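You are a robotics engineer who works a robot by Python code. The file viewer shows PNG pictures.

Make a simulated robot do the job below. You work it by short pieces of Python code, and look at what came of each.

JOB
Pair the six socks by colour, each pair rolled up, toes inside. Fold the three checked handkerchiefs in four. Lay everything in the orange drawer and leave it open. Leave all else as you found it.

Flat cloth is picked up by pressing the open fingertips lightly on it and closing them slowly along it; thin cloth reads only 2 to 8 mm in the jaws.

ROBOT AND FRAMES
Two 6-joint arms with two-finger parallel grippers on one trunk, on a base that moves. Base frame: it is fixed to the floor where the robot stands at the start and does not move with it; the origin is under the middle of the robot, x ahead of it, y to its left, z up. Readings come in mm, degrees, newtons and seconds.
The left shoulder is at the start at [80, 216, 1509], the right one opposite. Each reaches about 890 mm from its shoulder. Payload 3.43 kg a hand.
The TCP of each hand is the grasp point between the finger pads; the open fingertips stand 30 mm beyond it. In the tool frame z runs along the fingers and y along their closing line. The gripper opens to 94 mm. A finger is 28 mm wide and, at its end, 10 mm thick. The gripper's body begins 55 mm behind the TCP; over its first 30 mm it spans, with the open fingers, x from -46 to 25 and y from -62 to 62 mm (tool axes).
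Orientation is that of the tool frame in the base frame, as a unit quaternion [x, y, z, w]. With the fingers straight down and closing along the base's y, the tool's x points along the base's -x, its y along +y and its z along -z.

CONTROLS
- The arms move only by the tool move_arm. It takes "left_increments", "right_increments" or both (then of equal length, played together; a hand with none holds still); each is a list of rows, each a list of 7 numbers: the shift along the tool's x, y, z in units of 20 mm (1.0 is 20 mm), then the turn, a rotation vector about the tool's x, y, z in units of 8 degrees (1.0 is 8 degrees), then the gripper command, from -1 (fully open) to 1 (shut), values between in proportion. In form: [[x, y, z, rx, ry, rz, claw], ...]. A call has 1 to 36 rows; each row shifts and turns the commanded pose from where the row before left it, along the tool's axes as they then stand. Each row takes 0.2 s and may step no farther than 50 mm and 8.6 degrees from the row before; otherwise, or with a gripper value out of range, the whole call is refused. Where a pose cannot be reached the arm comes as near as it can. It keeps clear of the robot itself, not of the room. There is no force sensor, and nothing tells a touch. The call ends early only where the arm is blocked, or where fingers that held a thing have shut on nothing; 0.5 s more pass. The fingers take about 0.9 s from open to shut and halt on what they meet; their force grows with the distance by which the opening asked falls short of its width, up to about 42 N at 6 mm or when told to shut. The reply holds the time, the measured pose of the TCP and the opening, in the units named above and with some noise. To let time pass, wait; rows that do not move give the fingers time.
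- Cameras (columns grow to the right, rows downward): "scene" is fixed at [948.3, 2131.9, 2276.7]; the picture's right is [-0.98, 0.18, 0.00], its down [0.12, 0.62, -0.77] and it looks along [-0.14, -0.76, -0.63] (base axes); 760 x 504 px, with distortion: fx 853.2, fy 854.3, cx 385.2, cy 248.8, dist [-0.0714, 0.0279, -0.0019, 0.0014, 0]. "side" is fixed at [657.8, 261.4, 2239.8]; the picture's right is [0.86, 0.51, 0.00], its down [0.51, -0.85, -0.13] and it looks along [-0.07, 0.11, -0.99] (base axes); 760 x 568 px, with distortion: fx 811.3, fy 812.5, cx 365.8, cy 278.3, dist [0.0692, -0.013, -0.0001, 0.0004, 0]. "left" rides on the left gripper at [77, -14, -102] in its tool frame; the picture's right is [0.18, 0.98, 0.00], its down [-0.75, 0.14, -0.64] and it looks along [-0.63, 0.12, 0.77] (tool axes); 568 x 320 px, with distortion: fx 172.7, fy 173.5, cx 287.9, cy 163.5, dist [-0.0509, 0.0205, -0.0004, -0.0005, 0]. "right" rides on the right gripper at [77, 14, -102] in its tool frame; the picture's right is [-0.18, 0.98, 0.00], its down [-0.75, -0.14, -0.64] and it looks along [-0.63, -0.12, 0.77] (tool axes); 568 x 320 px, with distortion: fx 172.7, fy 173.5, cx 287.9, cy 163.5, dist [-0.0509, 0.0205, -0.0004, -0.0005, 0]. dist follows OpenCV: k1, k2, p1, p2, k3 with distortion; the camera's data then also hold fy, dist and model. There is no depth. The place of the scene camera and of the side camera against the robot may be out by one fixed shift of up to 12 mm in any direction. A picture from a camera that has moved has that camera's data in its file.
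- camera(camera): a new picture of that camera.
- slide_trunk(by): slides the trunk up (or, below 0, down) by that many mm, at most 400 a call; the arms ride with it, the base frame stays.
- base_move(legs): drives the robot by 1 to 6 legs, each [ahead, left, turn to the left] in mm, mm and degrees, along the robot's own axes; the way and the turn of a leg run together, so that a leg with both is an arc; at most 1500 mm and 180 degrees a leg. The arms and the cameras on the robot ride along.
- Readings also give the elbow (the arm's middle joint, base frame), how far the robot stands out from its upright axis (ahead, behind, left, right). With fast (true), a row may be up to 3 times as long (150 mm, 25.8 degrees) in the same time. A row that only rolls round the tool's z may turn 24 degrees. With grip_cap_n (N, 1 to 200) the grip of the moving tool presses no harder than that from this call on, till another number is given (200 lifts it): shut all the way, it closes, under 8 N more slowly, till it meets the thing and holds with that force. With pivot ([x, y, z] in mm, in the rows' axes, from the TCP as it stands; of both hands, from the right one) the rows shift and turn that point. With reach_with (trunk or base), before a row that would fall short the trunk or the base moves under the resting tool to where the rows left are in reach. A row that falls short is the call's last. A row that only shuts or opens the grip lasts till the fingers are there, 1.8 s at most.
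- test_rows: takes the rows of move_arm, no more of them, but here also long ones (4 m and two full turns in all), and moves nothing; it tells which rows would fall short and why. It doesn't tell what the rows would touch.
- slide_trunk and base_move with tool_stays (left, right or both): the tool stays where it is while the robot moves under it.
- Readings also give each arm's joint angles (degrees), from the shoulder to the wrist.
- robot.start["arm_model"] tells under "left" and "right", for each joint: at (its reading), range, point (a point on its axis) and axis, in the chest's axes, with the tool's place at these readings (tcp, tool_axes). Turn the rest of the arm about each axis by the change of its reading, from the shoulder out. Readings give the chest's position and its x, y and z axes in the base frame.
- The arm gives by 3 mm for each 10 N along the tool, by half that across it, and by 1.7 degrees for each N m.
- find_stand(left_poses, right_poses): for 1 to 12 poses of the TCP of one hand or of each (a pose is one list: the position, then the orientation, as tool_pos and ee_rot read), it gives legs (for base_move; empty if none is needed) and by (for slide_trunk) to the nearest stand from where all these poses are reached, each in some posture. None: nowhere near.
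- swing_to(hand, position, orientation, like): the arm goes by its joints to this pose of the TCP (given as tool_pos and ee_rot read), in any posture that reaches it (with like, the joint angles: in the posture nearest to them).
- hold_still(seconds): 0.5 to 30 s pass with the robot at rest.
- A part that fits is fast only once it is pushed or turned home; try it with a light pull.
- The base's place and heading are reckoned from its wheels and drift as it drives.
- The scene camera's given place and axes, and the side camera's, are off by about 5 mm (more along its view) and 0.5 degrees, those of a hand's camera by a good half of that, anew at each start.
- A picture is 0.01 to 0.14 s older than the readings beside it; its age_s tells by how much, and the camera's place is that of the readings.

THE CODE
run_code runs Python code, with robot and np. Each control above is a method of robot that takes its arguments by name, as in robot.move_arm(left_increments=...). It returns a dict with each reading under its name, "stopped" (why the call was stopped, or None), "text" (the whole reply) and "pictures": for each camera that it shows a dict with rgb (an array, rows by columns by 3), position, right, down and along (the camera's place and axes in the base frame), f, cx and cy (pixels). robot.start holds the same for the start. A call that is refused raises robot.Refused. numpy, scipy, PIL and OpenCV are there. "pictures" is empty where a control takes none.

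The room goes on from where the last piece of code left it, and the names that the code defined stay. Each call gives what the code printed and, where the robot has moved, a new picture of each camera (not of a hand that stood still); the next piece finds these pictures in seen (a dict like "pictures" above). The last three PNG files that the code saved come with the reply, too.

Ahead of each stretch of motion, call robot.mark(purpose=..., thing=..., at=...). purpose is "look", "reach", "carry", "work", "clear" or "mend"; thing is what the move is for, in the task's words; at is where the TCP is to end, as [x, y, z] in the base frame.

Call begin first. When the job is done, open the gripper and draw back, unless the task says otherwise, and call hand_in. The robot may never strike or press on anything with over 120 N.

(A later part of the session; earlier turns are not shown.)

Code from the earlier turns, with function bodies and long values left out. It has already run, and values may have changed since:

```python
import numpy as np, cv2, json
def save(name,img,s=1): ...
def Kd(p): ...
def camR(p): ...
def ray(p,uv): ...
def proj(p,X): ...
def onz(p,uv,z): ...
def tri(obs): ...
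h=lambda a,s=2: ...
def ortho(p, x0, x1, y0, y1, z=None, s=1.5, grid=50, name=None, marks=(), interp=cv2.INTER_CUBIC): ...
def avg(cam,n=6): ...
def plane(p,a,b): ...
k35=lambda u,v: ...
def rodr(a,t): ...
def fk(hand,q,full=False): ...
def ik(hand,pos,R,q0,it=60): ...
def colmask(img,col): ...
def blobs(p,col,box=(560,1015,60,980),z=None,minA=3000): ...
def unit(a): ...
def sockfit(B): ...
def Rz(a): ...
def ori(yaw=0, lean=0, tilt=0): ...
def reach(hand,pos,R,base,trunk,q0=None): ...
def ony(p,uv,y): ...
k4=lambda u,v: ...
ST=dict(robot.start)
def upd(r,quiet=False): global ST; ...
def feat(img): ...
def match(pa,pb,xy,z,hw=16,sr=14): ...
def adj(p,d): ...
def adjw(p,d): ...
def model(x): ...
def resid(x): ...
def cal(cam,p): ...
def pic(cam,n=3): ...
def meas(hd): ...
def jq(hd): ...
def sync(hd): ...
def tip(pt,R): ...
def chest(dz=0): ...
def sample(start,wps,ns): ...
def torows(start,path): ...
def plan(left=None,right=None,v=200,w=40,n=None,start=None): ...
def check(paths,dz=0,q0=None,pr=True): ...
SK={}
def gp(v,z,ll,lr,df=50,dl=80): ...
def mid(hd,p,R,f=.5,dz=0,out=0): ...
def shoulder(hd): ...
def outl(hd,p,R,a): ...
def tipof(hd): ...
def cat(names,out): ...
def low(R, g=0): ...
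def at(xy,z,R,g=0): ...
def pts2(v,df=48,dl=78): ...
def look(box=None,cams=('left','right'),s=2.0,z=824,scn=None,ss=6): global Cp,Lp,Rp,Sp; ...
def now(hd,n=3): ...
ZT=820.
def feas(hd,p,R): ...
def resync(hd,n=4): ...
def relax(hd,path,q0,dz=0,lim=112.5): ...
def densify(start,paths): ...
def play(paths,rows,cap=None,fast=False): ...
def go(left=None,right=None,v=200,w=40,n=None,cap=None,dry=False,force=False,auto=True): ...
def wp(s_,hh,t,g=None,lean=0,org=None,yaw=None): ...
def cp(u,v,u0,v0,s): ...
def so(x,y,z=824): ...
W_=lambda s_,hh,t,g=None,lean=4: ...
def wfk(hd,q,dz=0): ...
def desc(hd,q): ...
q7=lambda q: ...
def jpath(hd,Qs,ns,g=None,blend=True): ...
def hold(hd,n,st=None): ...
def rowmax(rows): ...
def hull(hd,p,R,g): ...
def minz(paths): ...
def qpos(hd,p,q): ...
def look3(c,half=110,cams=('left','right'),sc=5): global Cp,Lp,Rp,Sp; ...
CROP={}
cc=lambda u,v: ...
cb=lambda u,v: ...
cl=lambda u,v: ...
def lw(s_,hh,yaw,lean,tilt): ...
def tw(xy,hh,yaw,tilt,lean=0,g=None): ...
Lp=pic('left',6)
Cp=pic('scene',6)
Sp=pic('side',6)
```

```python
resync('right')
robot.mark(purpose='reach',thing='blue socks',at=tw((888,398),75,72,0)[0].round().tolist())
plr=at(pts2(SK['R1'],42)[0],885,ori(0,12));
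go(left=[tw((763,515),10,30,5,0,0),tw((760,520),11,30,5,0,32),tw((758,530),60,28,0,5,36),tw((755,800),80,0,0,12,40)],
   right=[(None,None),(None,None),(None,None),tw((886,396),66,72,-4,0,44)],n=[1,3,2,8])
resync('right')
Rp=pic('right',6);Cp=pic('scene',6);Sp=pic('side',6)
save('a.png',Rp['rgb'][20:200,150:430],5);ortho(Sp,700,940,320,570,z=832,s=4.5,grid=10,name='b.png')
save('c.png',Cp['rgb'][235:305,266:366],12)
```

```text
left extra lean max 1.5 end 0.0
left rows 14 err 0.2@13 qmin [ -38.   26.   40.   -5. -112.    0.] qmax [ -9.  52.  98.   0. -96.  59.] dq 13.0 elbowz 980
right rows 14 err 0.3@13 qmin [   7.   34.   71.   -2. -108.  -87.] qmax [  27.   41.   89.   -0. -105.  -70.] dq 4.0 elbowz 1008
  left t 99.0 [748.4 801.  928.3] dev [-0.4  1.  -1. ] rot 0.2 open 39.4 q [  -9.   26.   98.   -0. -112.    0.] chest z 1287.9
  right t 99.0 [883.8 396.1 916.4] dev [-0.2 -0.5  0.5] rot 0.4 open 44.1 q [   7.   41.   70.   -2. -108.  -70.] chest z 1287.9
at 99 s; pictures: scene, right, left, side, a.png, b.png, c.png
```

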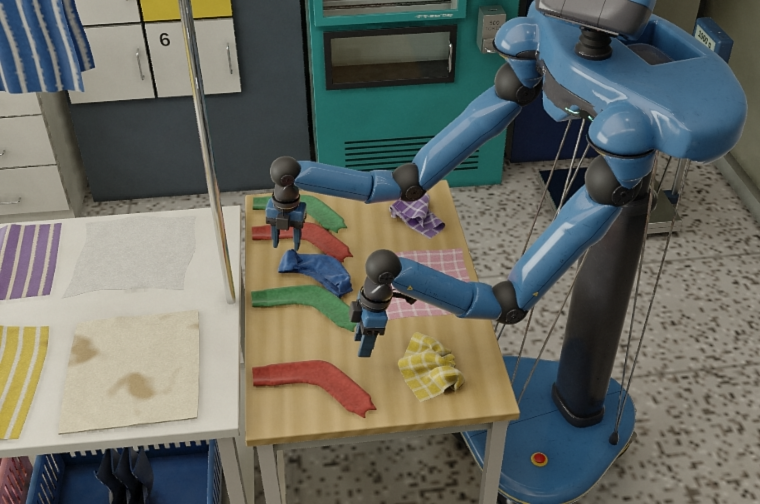

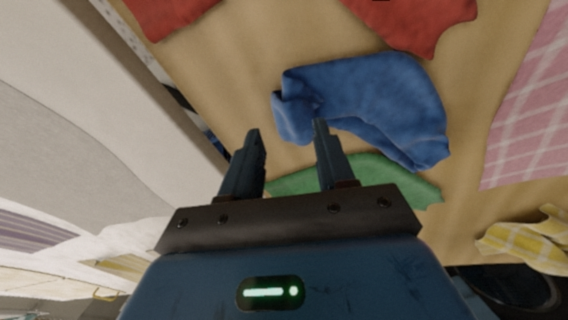

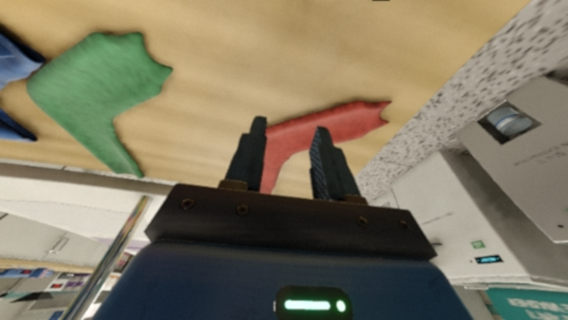

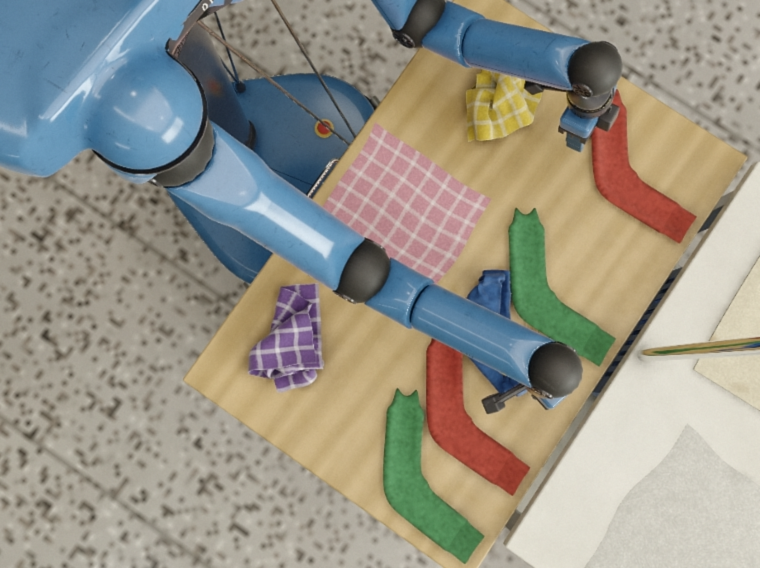

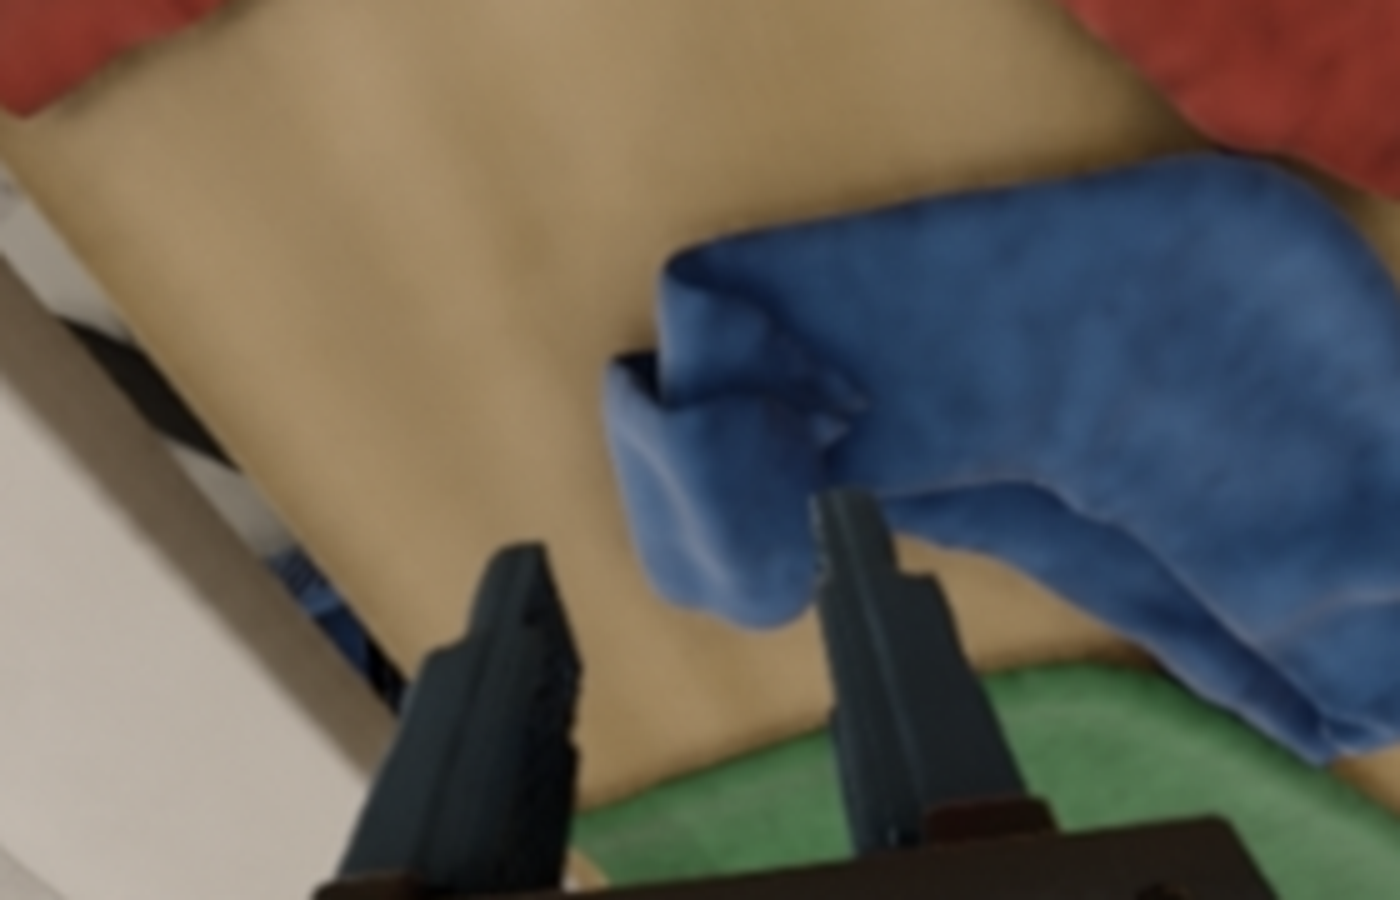

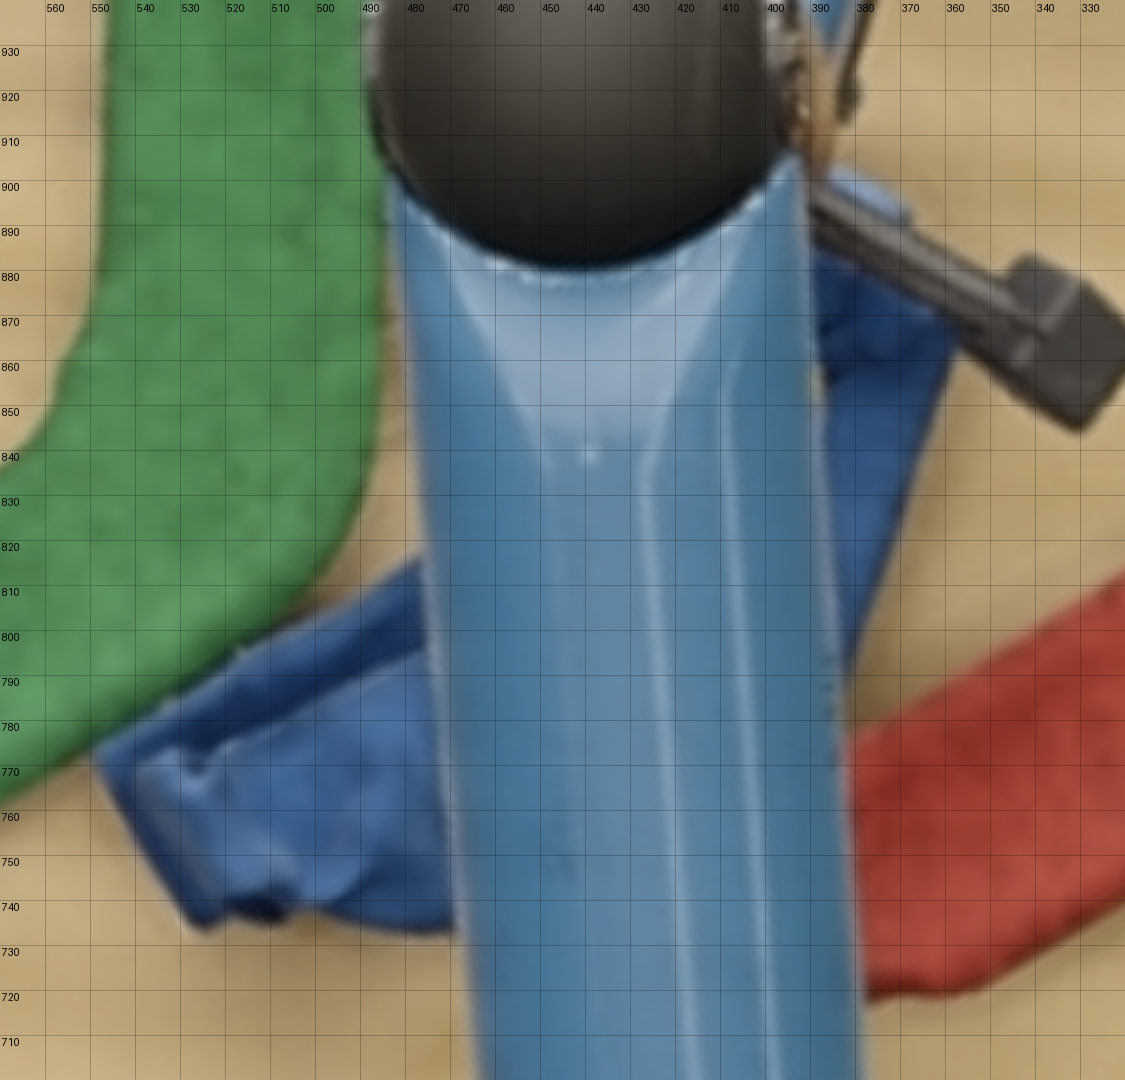

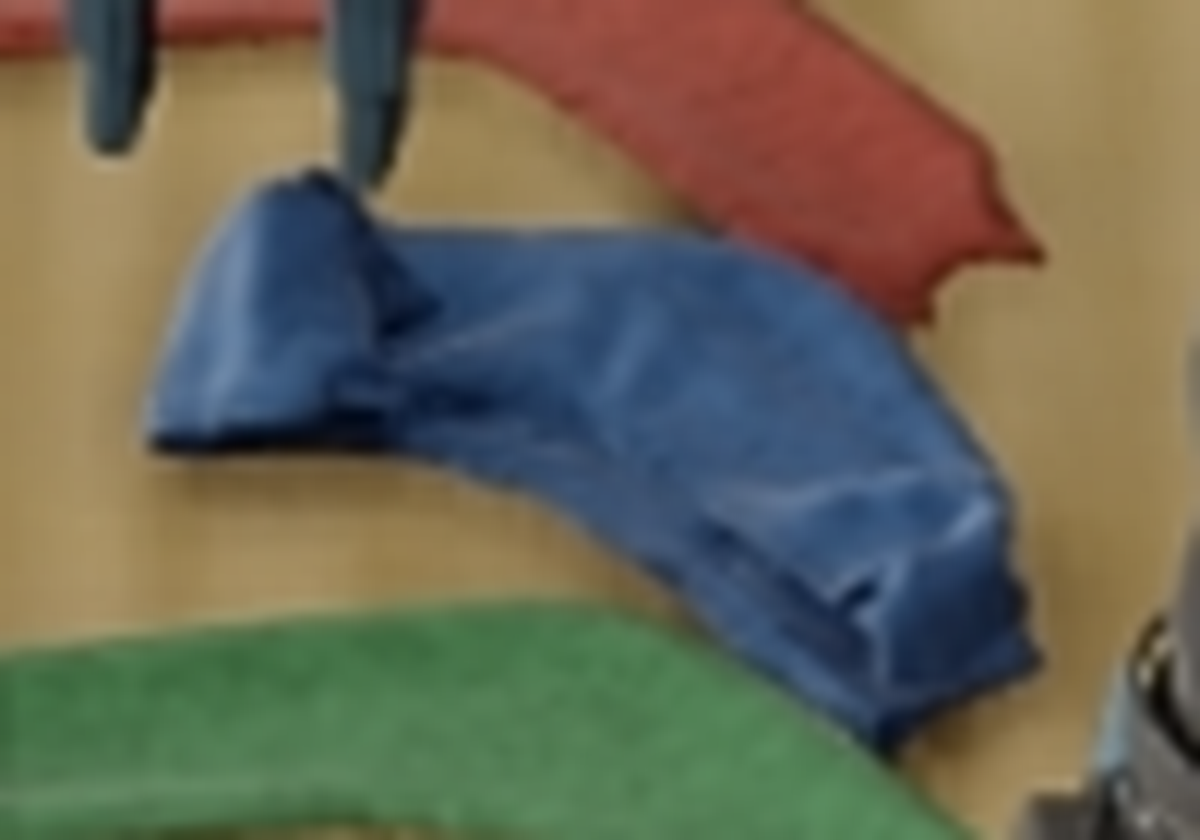

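```python
def bite(hd,org,dirn,sf,s0=-4,h0=0.,hf=8,t0=10,gend=8,sgn=1,lean=0,n=6,hover=38):
    # org: rear extreme of the bundle, dirn: rolling direction (deg); sgn=+1: tool y along the rolling direction
    yaw=dirn-90*sgn;dv=unit(dirn);g=sf-s0;R=ori(yaw,lean,t0*sgn);R2=ori(yaw,lean,t0*.5*sgn)
    c=np.array(org)+dv*(s0+sf)/2;e=np.array(org)+dv*(sf-gend/2)
    a=[(at(c,ZT+hover,R,g),R,g),(at(c,ZT+h0,R,g),R,g)]
    b=[(at(e,ZT+hf-1,R2,gend),R2,gend*.5),(at(e,ZT+hf,R2,gend),R2,0)]
    go(**{hd:a},v=[200,90]);go(**{hd:b},n=[n,2])
def fw(org,dirn,s_,hh,t,g=None,sgn=1,lean=0,lat=0):
    R=ori(dirn-90*sgn,lean,t*sgn);xy=np.array(org)+unit(dirn)*s_+unit(dirn+90)*lat;return (tip([xy[0],xy[1],ZT+hh],R),R,g)
org=np.array([900.,386.]);dn=158
robot.mark(purpose='work',thing='blue socks',at=fw(org,dn,32,8,5)[0].round().tolist())
bite('right',org,dn,36,h0=1,t0=9)
def look2(box=(700,940,320,570),cam='right'):
    global Rp,Lp,Cp,Sp
    p=pic(cam,4);Cp=pic('scene',4);Sp=pic('side',4)
    if cam=='right':Rp=p
    else:Lp=p
    save('a.png',np.clip(255*(p['rgb'][20:200,150:430]/255.)**.8,0,255),4.5);ortho(Sp,*box,z=832,s=950/(box[3]-box[2]),grid=20,name='b.png')
    cs=np.array([[x,y,zz] for x in box[:2] for y in box[2:] for zz in(820,870)]);uv=proj(Cp,cs)
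    u0,v0=np.maximum(uv.min(0),0).astype(int);u1,v1=uv.max(0).astype(int);crop=Cp['rgb'][v0:v1,u0:u1];s_=1000/max(crop.shape[:2]);save('c.png',crop,s_);CROP['c']=(u0,v0,s_);CROP['a']=(150,20,4.5)
look2()
```

```text
right rows 5 err 0.1@4 qmin [   8.   45.   40.    1. -108.  -68.] qmax [  9.  51.  61.   4. -99. -67.] dq 13.0 elbowz 1060
  right t 100.8 [889.2 389.8 856.2] dev [-0.3 -0.4  0.9] rot 0.4 open 39.1 q [   9.   51.   41.    4. -100.  -68.] chest z 1287.9
right rows 8 err 0.3@2 qmin [   8.   43.   43.    2. -104.  -67.] qmax [   9.   50.   57.    3. -100.  -66.] dq 4.0 elbowz 1046
  right t 102.8 [872.8 396.1 859.4] dev [ 0.3 -1.   0.4] rot 0.5 open 7.0 q [   8.   43.   57.    2. -104.  -66.] chest z 1287.9
at 103 s; pictures: scene, right, side, a.png, b.png, c.png
```

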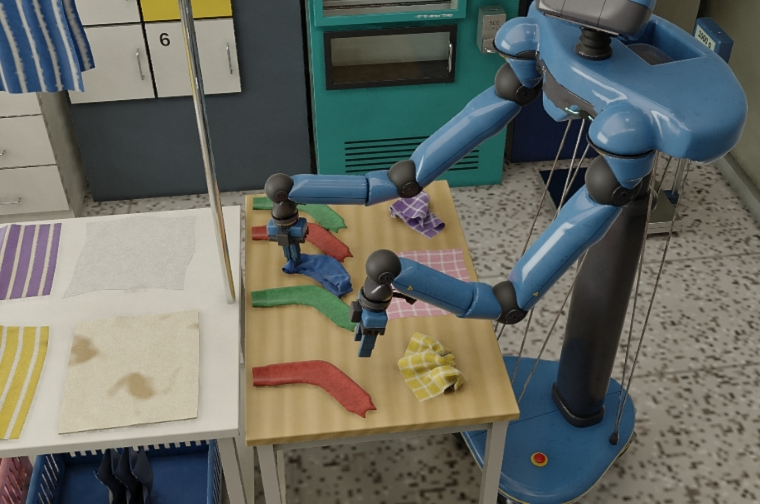

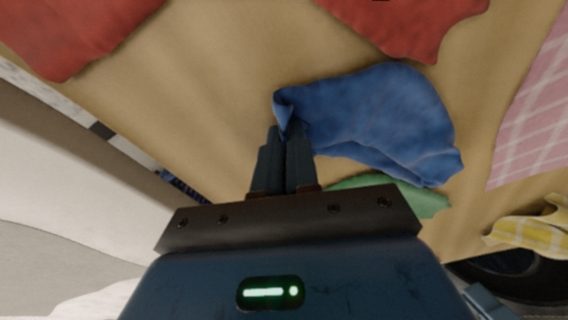

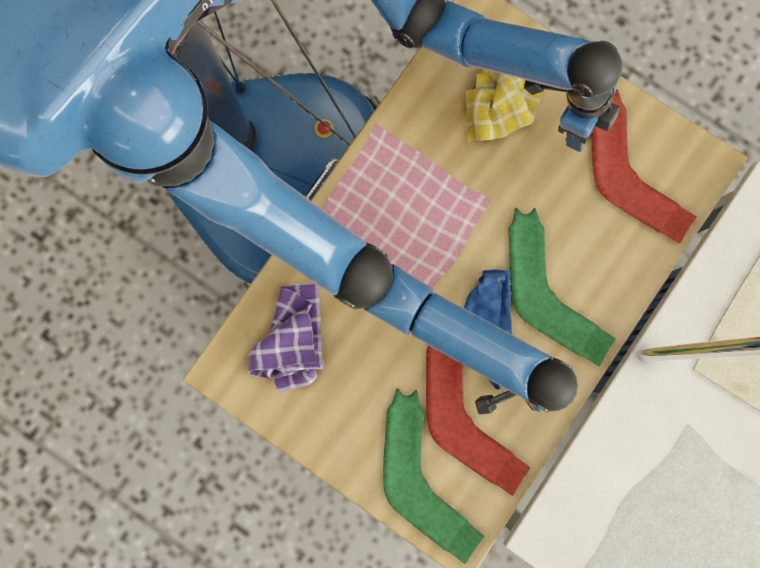

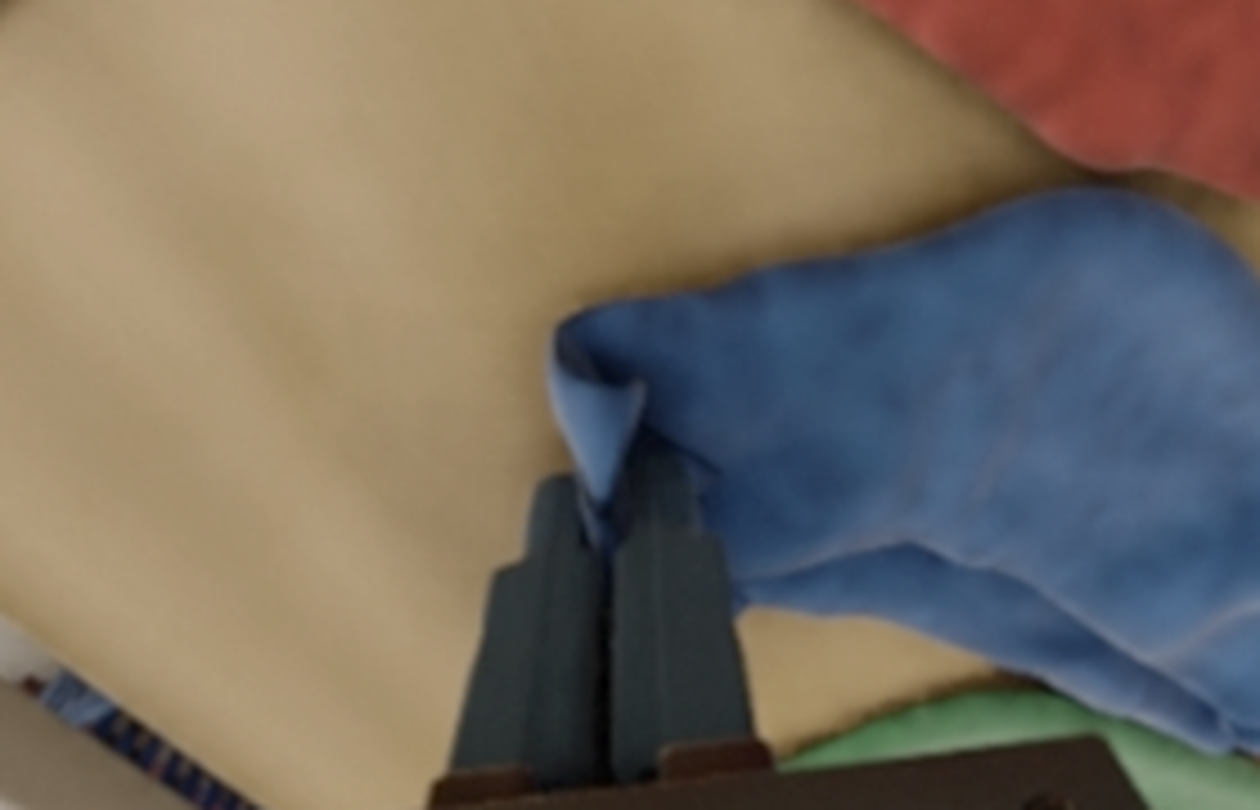

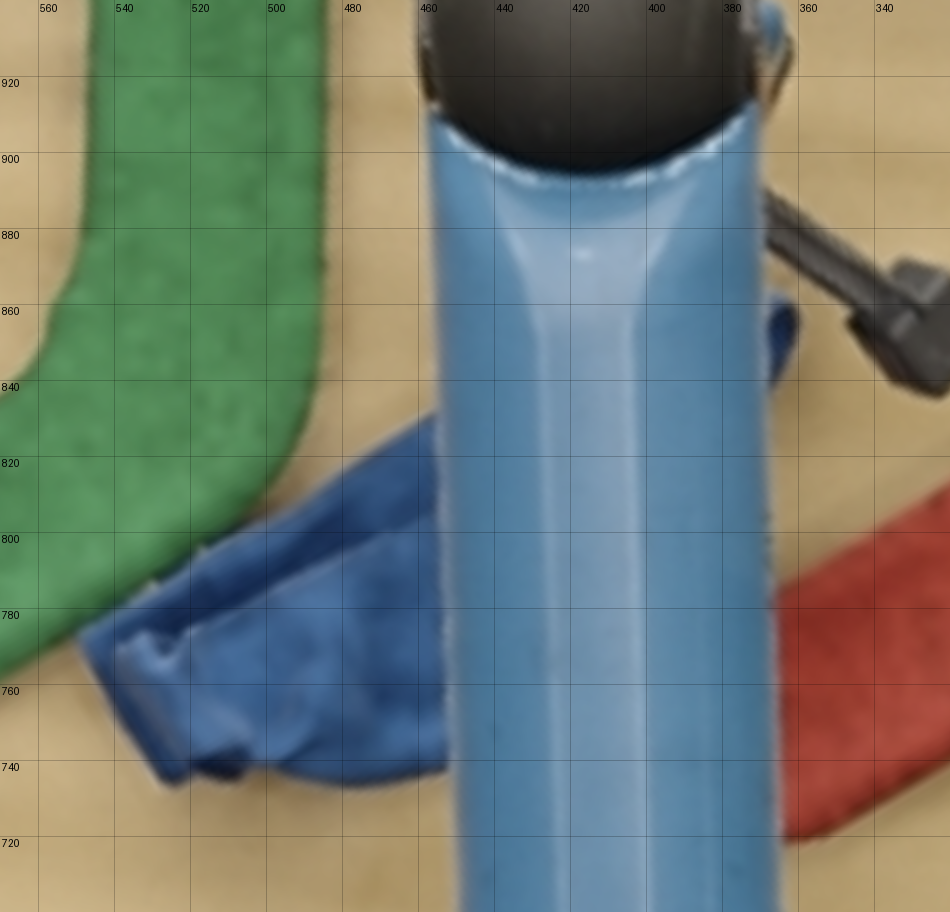

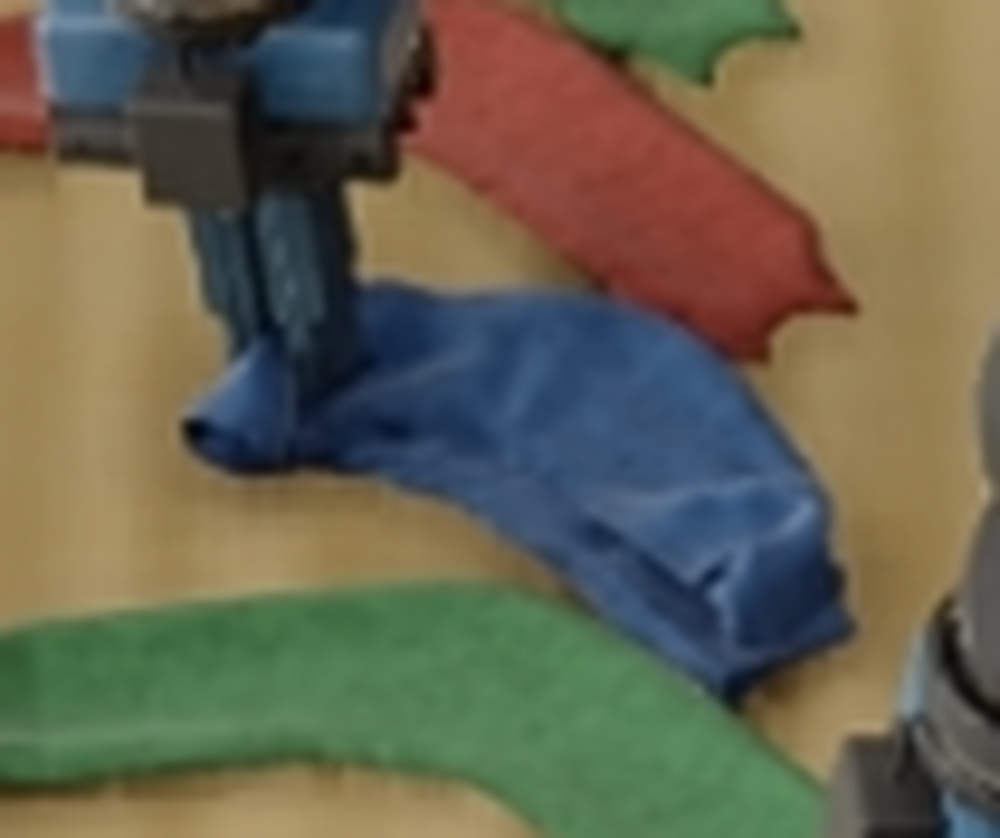

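```python
robot.mark(purpose='work',thing='blue socks',at=fw(org,dn,80,22,-54)[0].round().tolist())
go(right=[fw(org,dn,36,26,-8),fw(org,dn,56,38,-30),fw(org,dn,74,30,-48),fw(org,dn,80,22,-54,lat=2)],v=70,w=30)
look2()
```

```text
right rows 11 err 0.0@10 qmin [  -8.    3.   64.  -35. -103.  -66.] qmax [  7.  39. 104.   0. -64. -47.] dq 7.0 elbowz 928
  right t 105.4 [802.5 422.3 860.8] dev [-0.1 -0.9  1.2] rot 0.2 open 6.9 q [ -8.   3. 104. -34. -64. -48.] chest z 1287.9
at 106 s; pictures: scene, right, side, a.png, b.png, c.png
```

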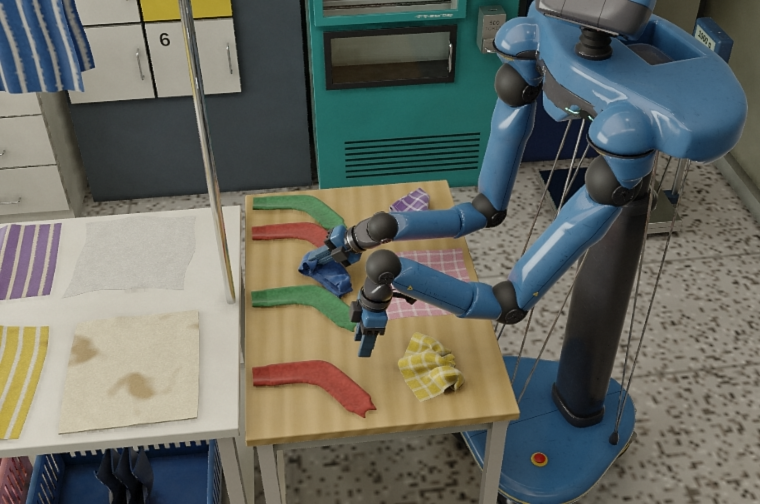

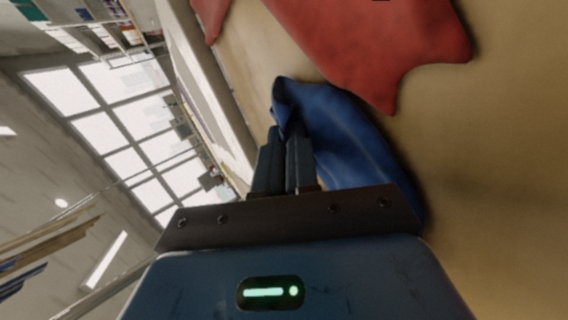

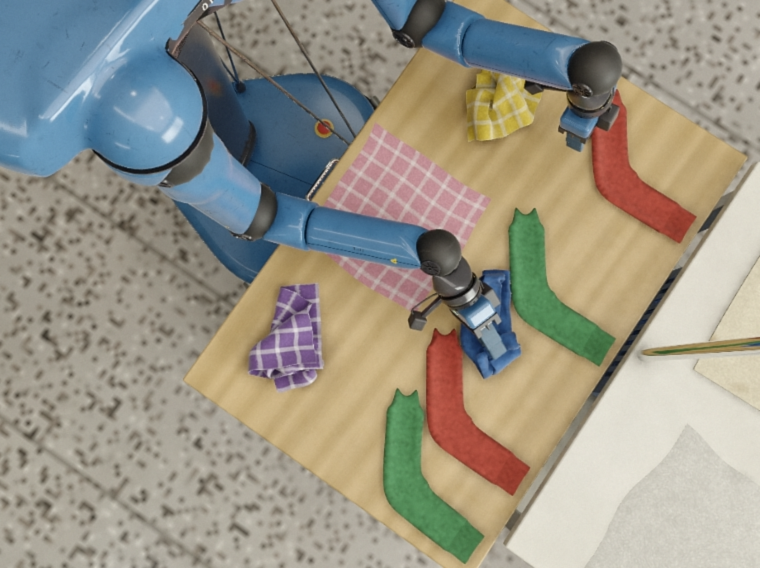

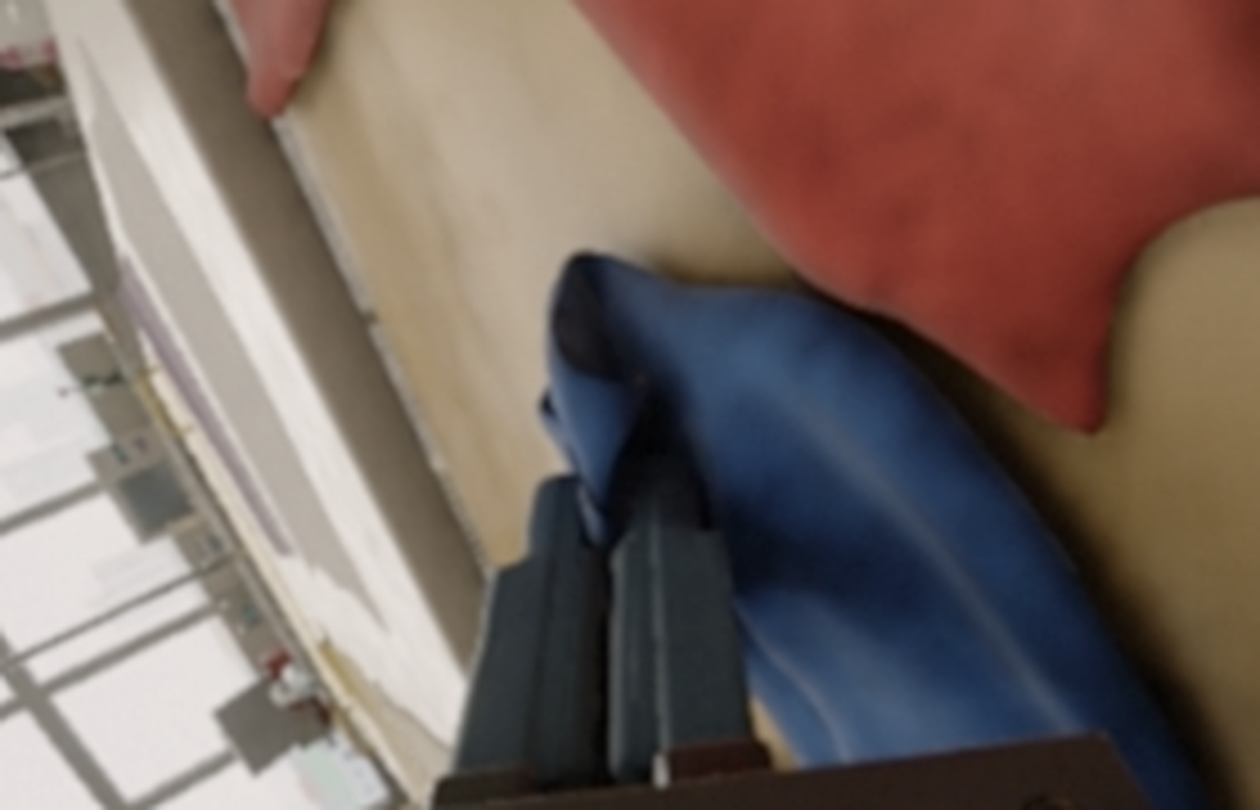

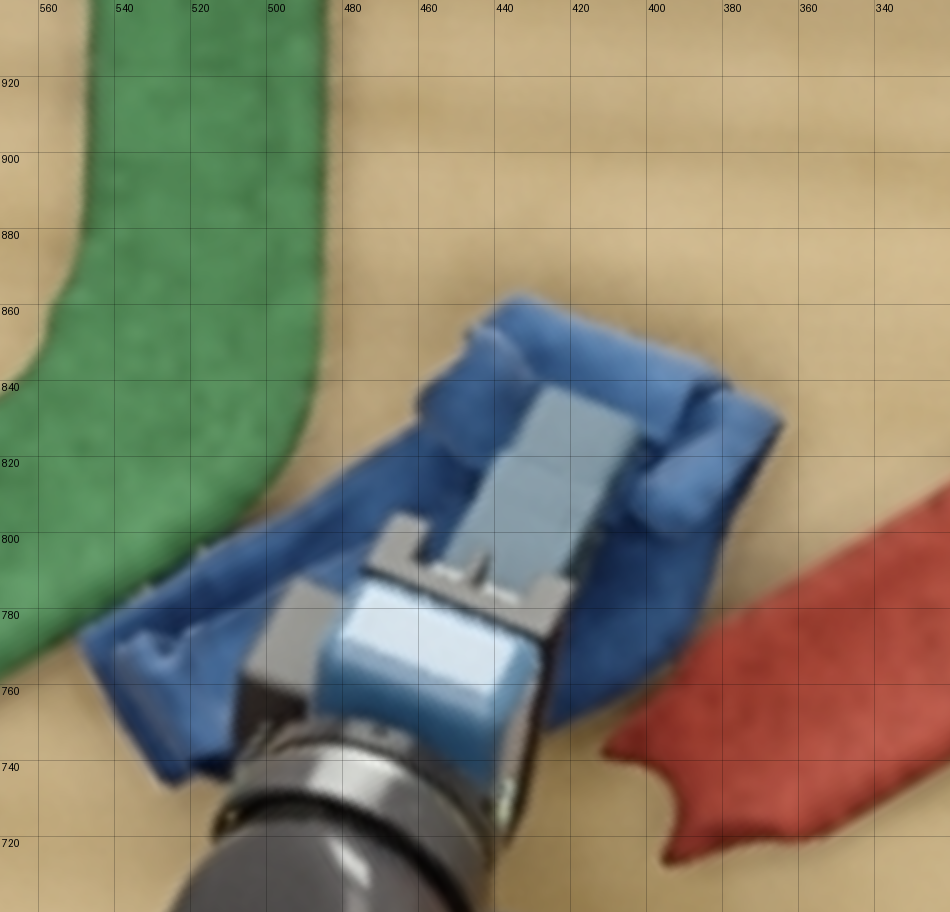

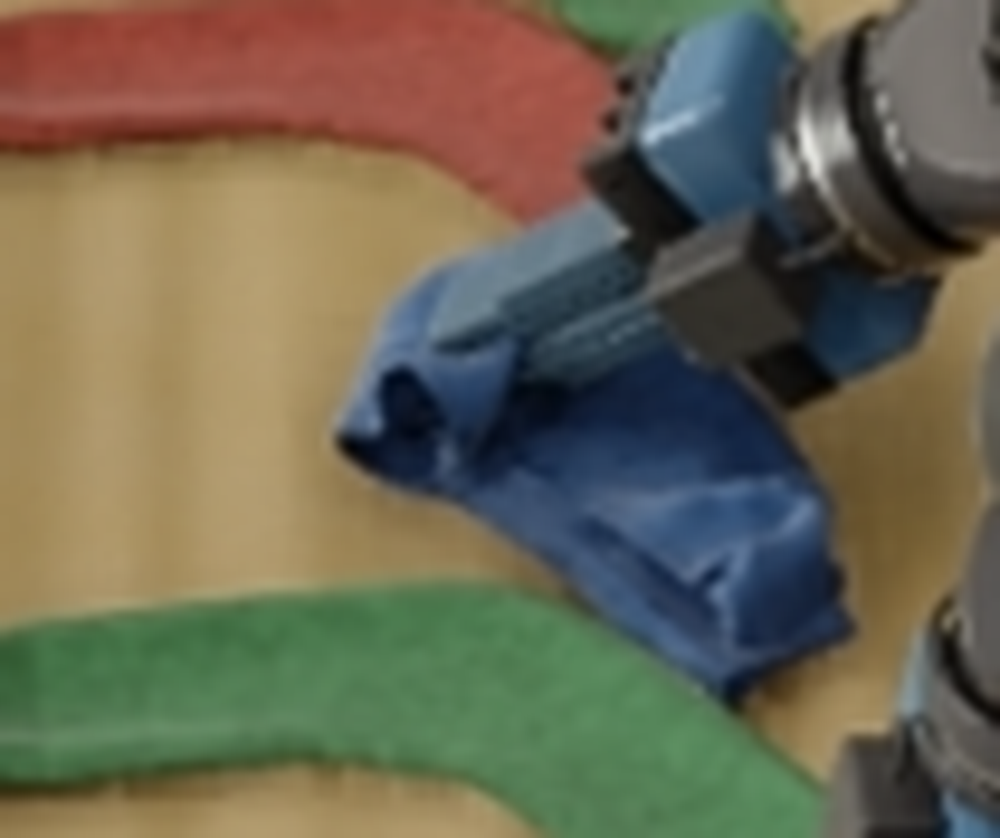

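```python
o2=org+unit(dn)*80+unit(dn+90)*2;dn2=148
robot.mark(purpose='work',thing='blue socks',at=fw(o2,dn2,10,20,-56)[0].round().tolist())
go(right=[fw(o2,dn2,10,20,-56,0),fw(o2,dn2,11,25,-56,16),fw(o2,dn2,36,44,-52,18),fw(o2,dn2-5,30,72,-25,30),fw(o2,dn2-10,6,62,-4,46)],n=[2,2,3,3,3])
resync('right');look2()
```

```text
right extra lean max 6.0 end 6.0
right rows 14 err 0.3@4 qmin [ -15.    4.   93.  -46. -112.  -47.] qmax [  3.  27. 108.  -3. -67. -33.] dq 8.0 elbowz 929
  right t 108.7 [816.2 417.5 912.9] dev [ 0.2 -1.8  1.3] rot 0.5 open 46.0 q [   4.   27.   94.   -3. -112.  -43.] chest z 1287.9
at 109 s; pictures: scene, right, side, a.png, b.png, c.png
```

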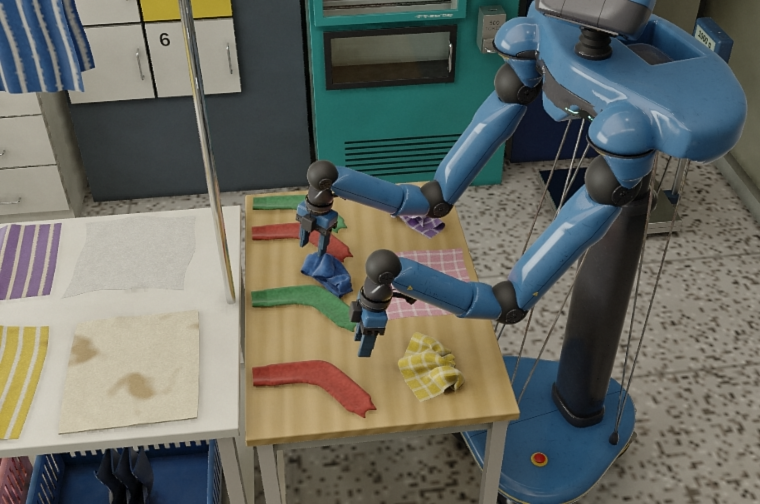

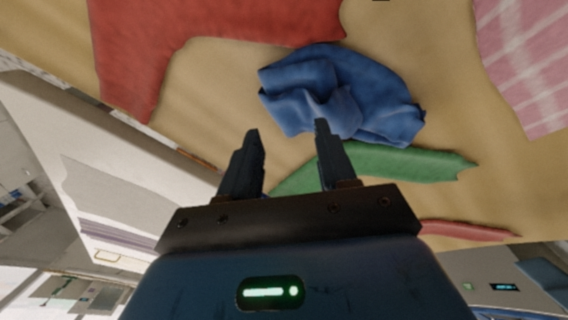

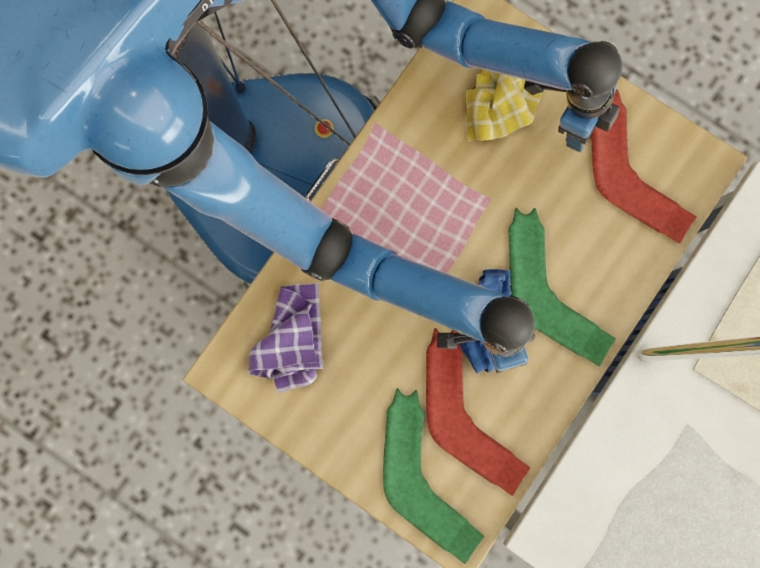

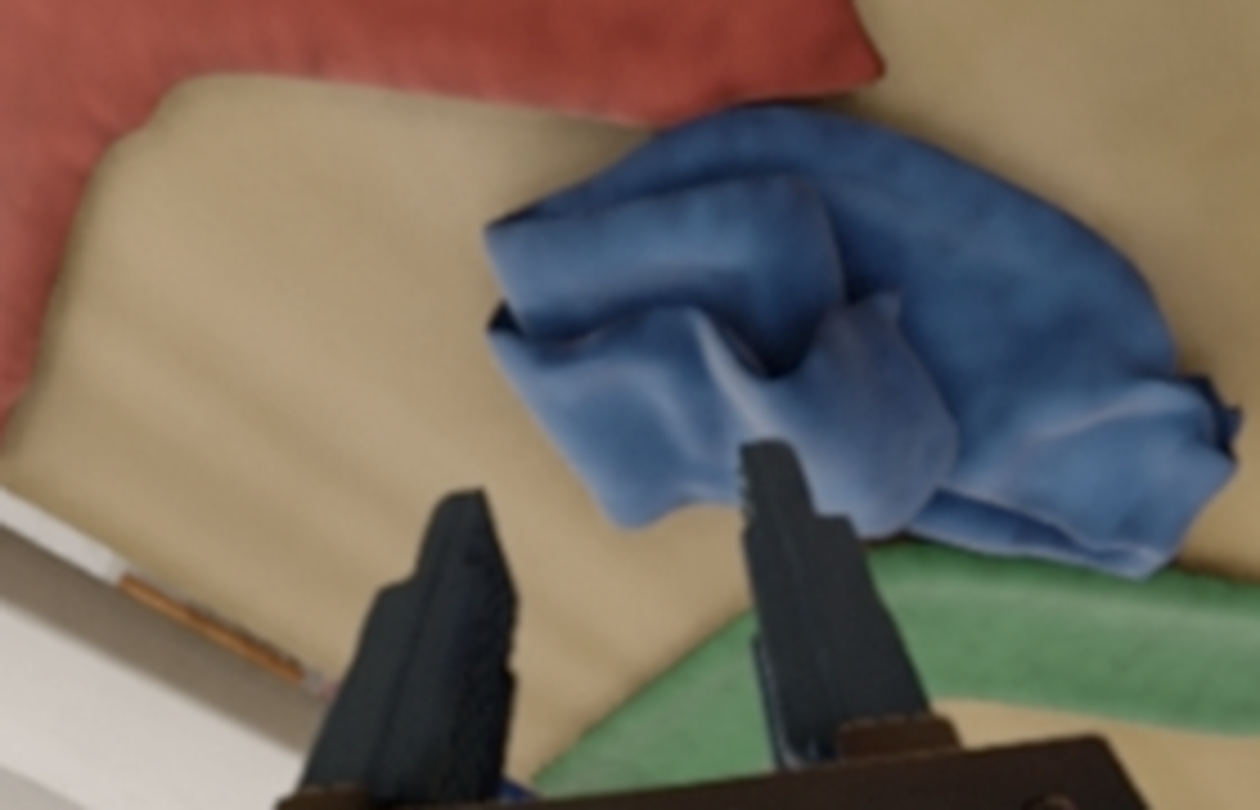

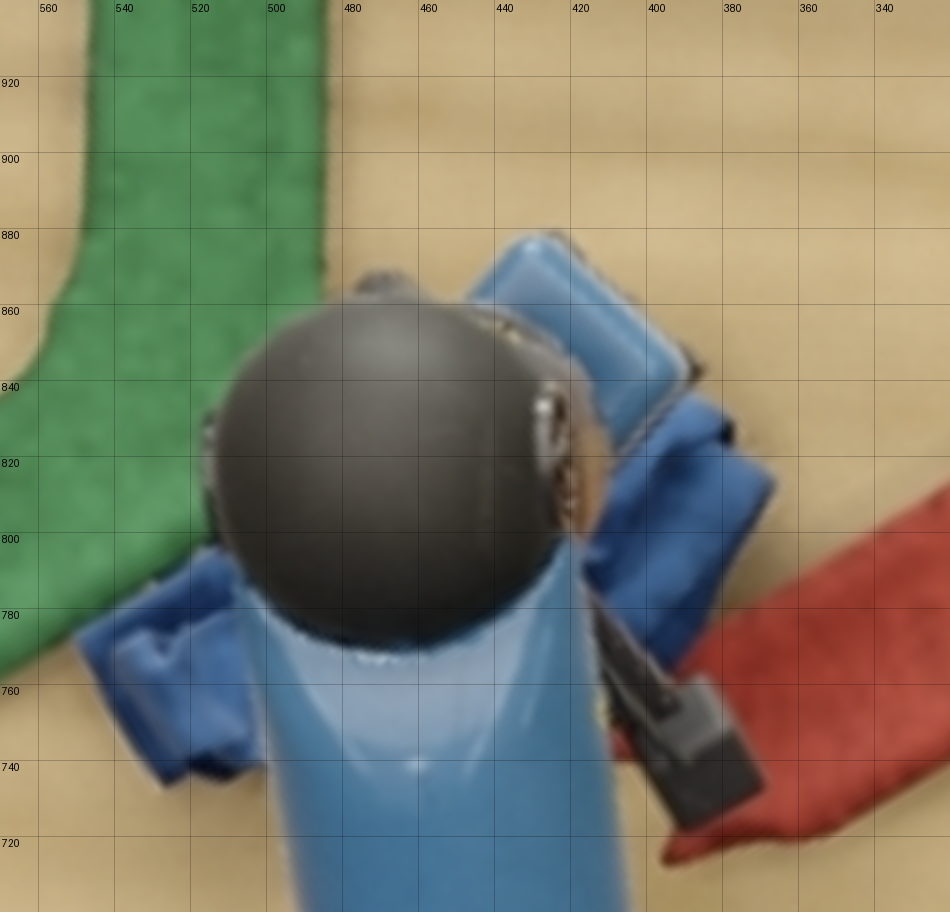

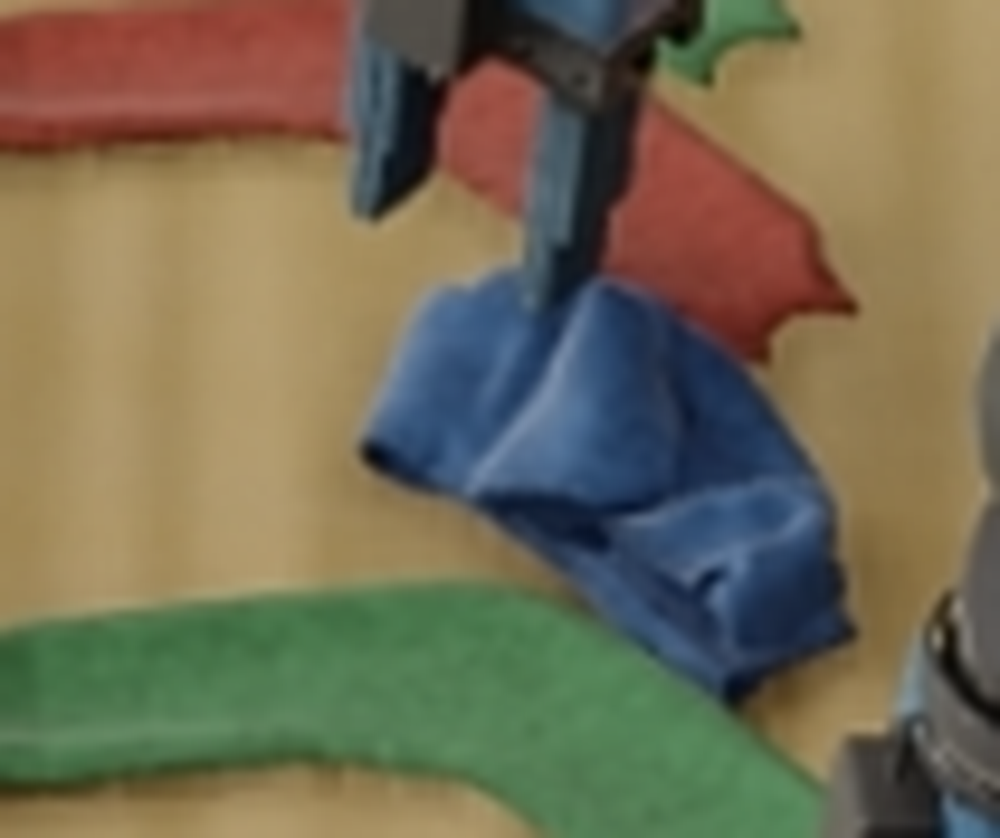

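```python
ca=lambda u,v:cp(u,v,*CROP['a']);cc=lambda u,v:cp(u,v,*CROP['c'])
for nm,w_,c_ in[('A rear R',(488,328),(437,290)),('A rear L',(630,528),(362,450)),('ridge R',(695,310),(590,283)),('front horn',(895,295),(680,400)),('front horn b',(895,295),(600,280)),('front L',(935,490),(650,505))]:
    print(nm,tri([(Rp,ca(*w_)),(Cp,cc(*c_))]))
ortho(Rp,730,890,350,550,z=835,s=5,grid=10,name='a.png');ortho(Cp,730,890,350,550,z=835,s=5,grid=10,name='b.png')
Lp=pic('left',6);uv=proj(Lp,[810,430,835]);print(uv);save('c.png',Lp['rgb'][20:160,0:120],7)
```

```text
A rear R (array([828.8, 377.9, 835.5]), [np.float64(0.5), np.float64(0.5)])
A rear L (array([855.8, 437.8, 831.5]), [np.float64(0.3), np.float64(0.3)])
ridge R (array([788.7, 407.2, 855.5]), [np.float64(0.4), np.float64(0.4)])
front horn (array([767.5, 440.5, 837.7]), [np.float64(1.2), np.float64(1.2)])
front horn b (array([774.1, 426.5, 868.7]), [np.float64(13.3), np.float64(13.3)])
front L (array([786.3, 483.4, 840.6]), [np.float64(3.6), np.float64(3.6)])
[-118.1   61.9]
at 109 s; pictures: a.png, b.png, c.png
```

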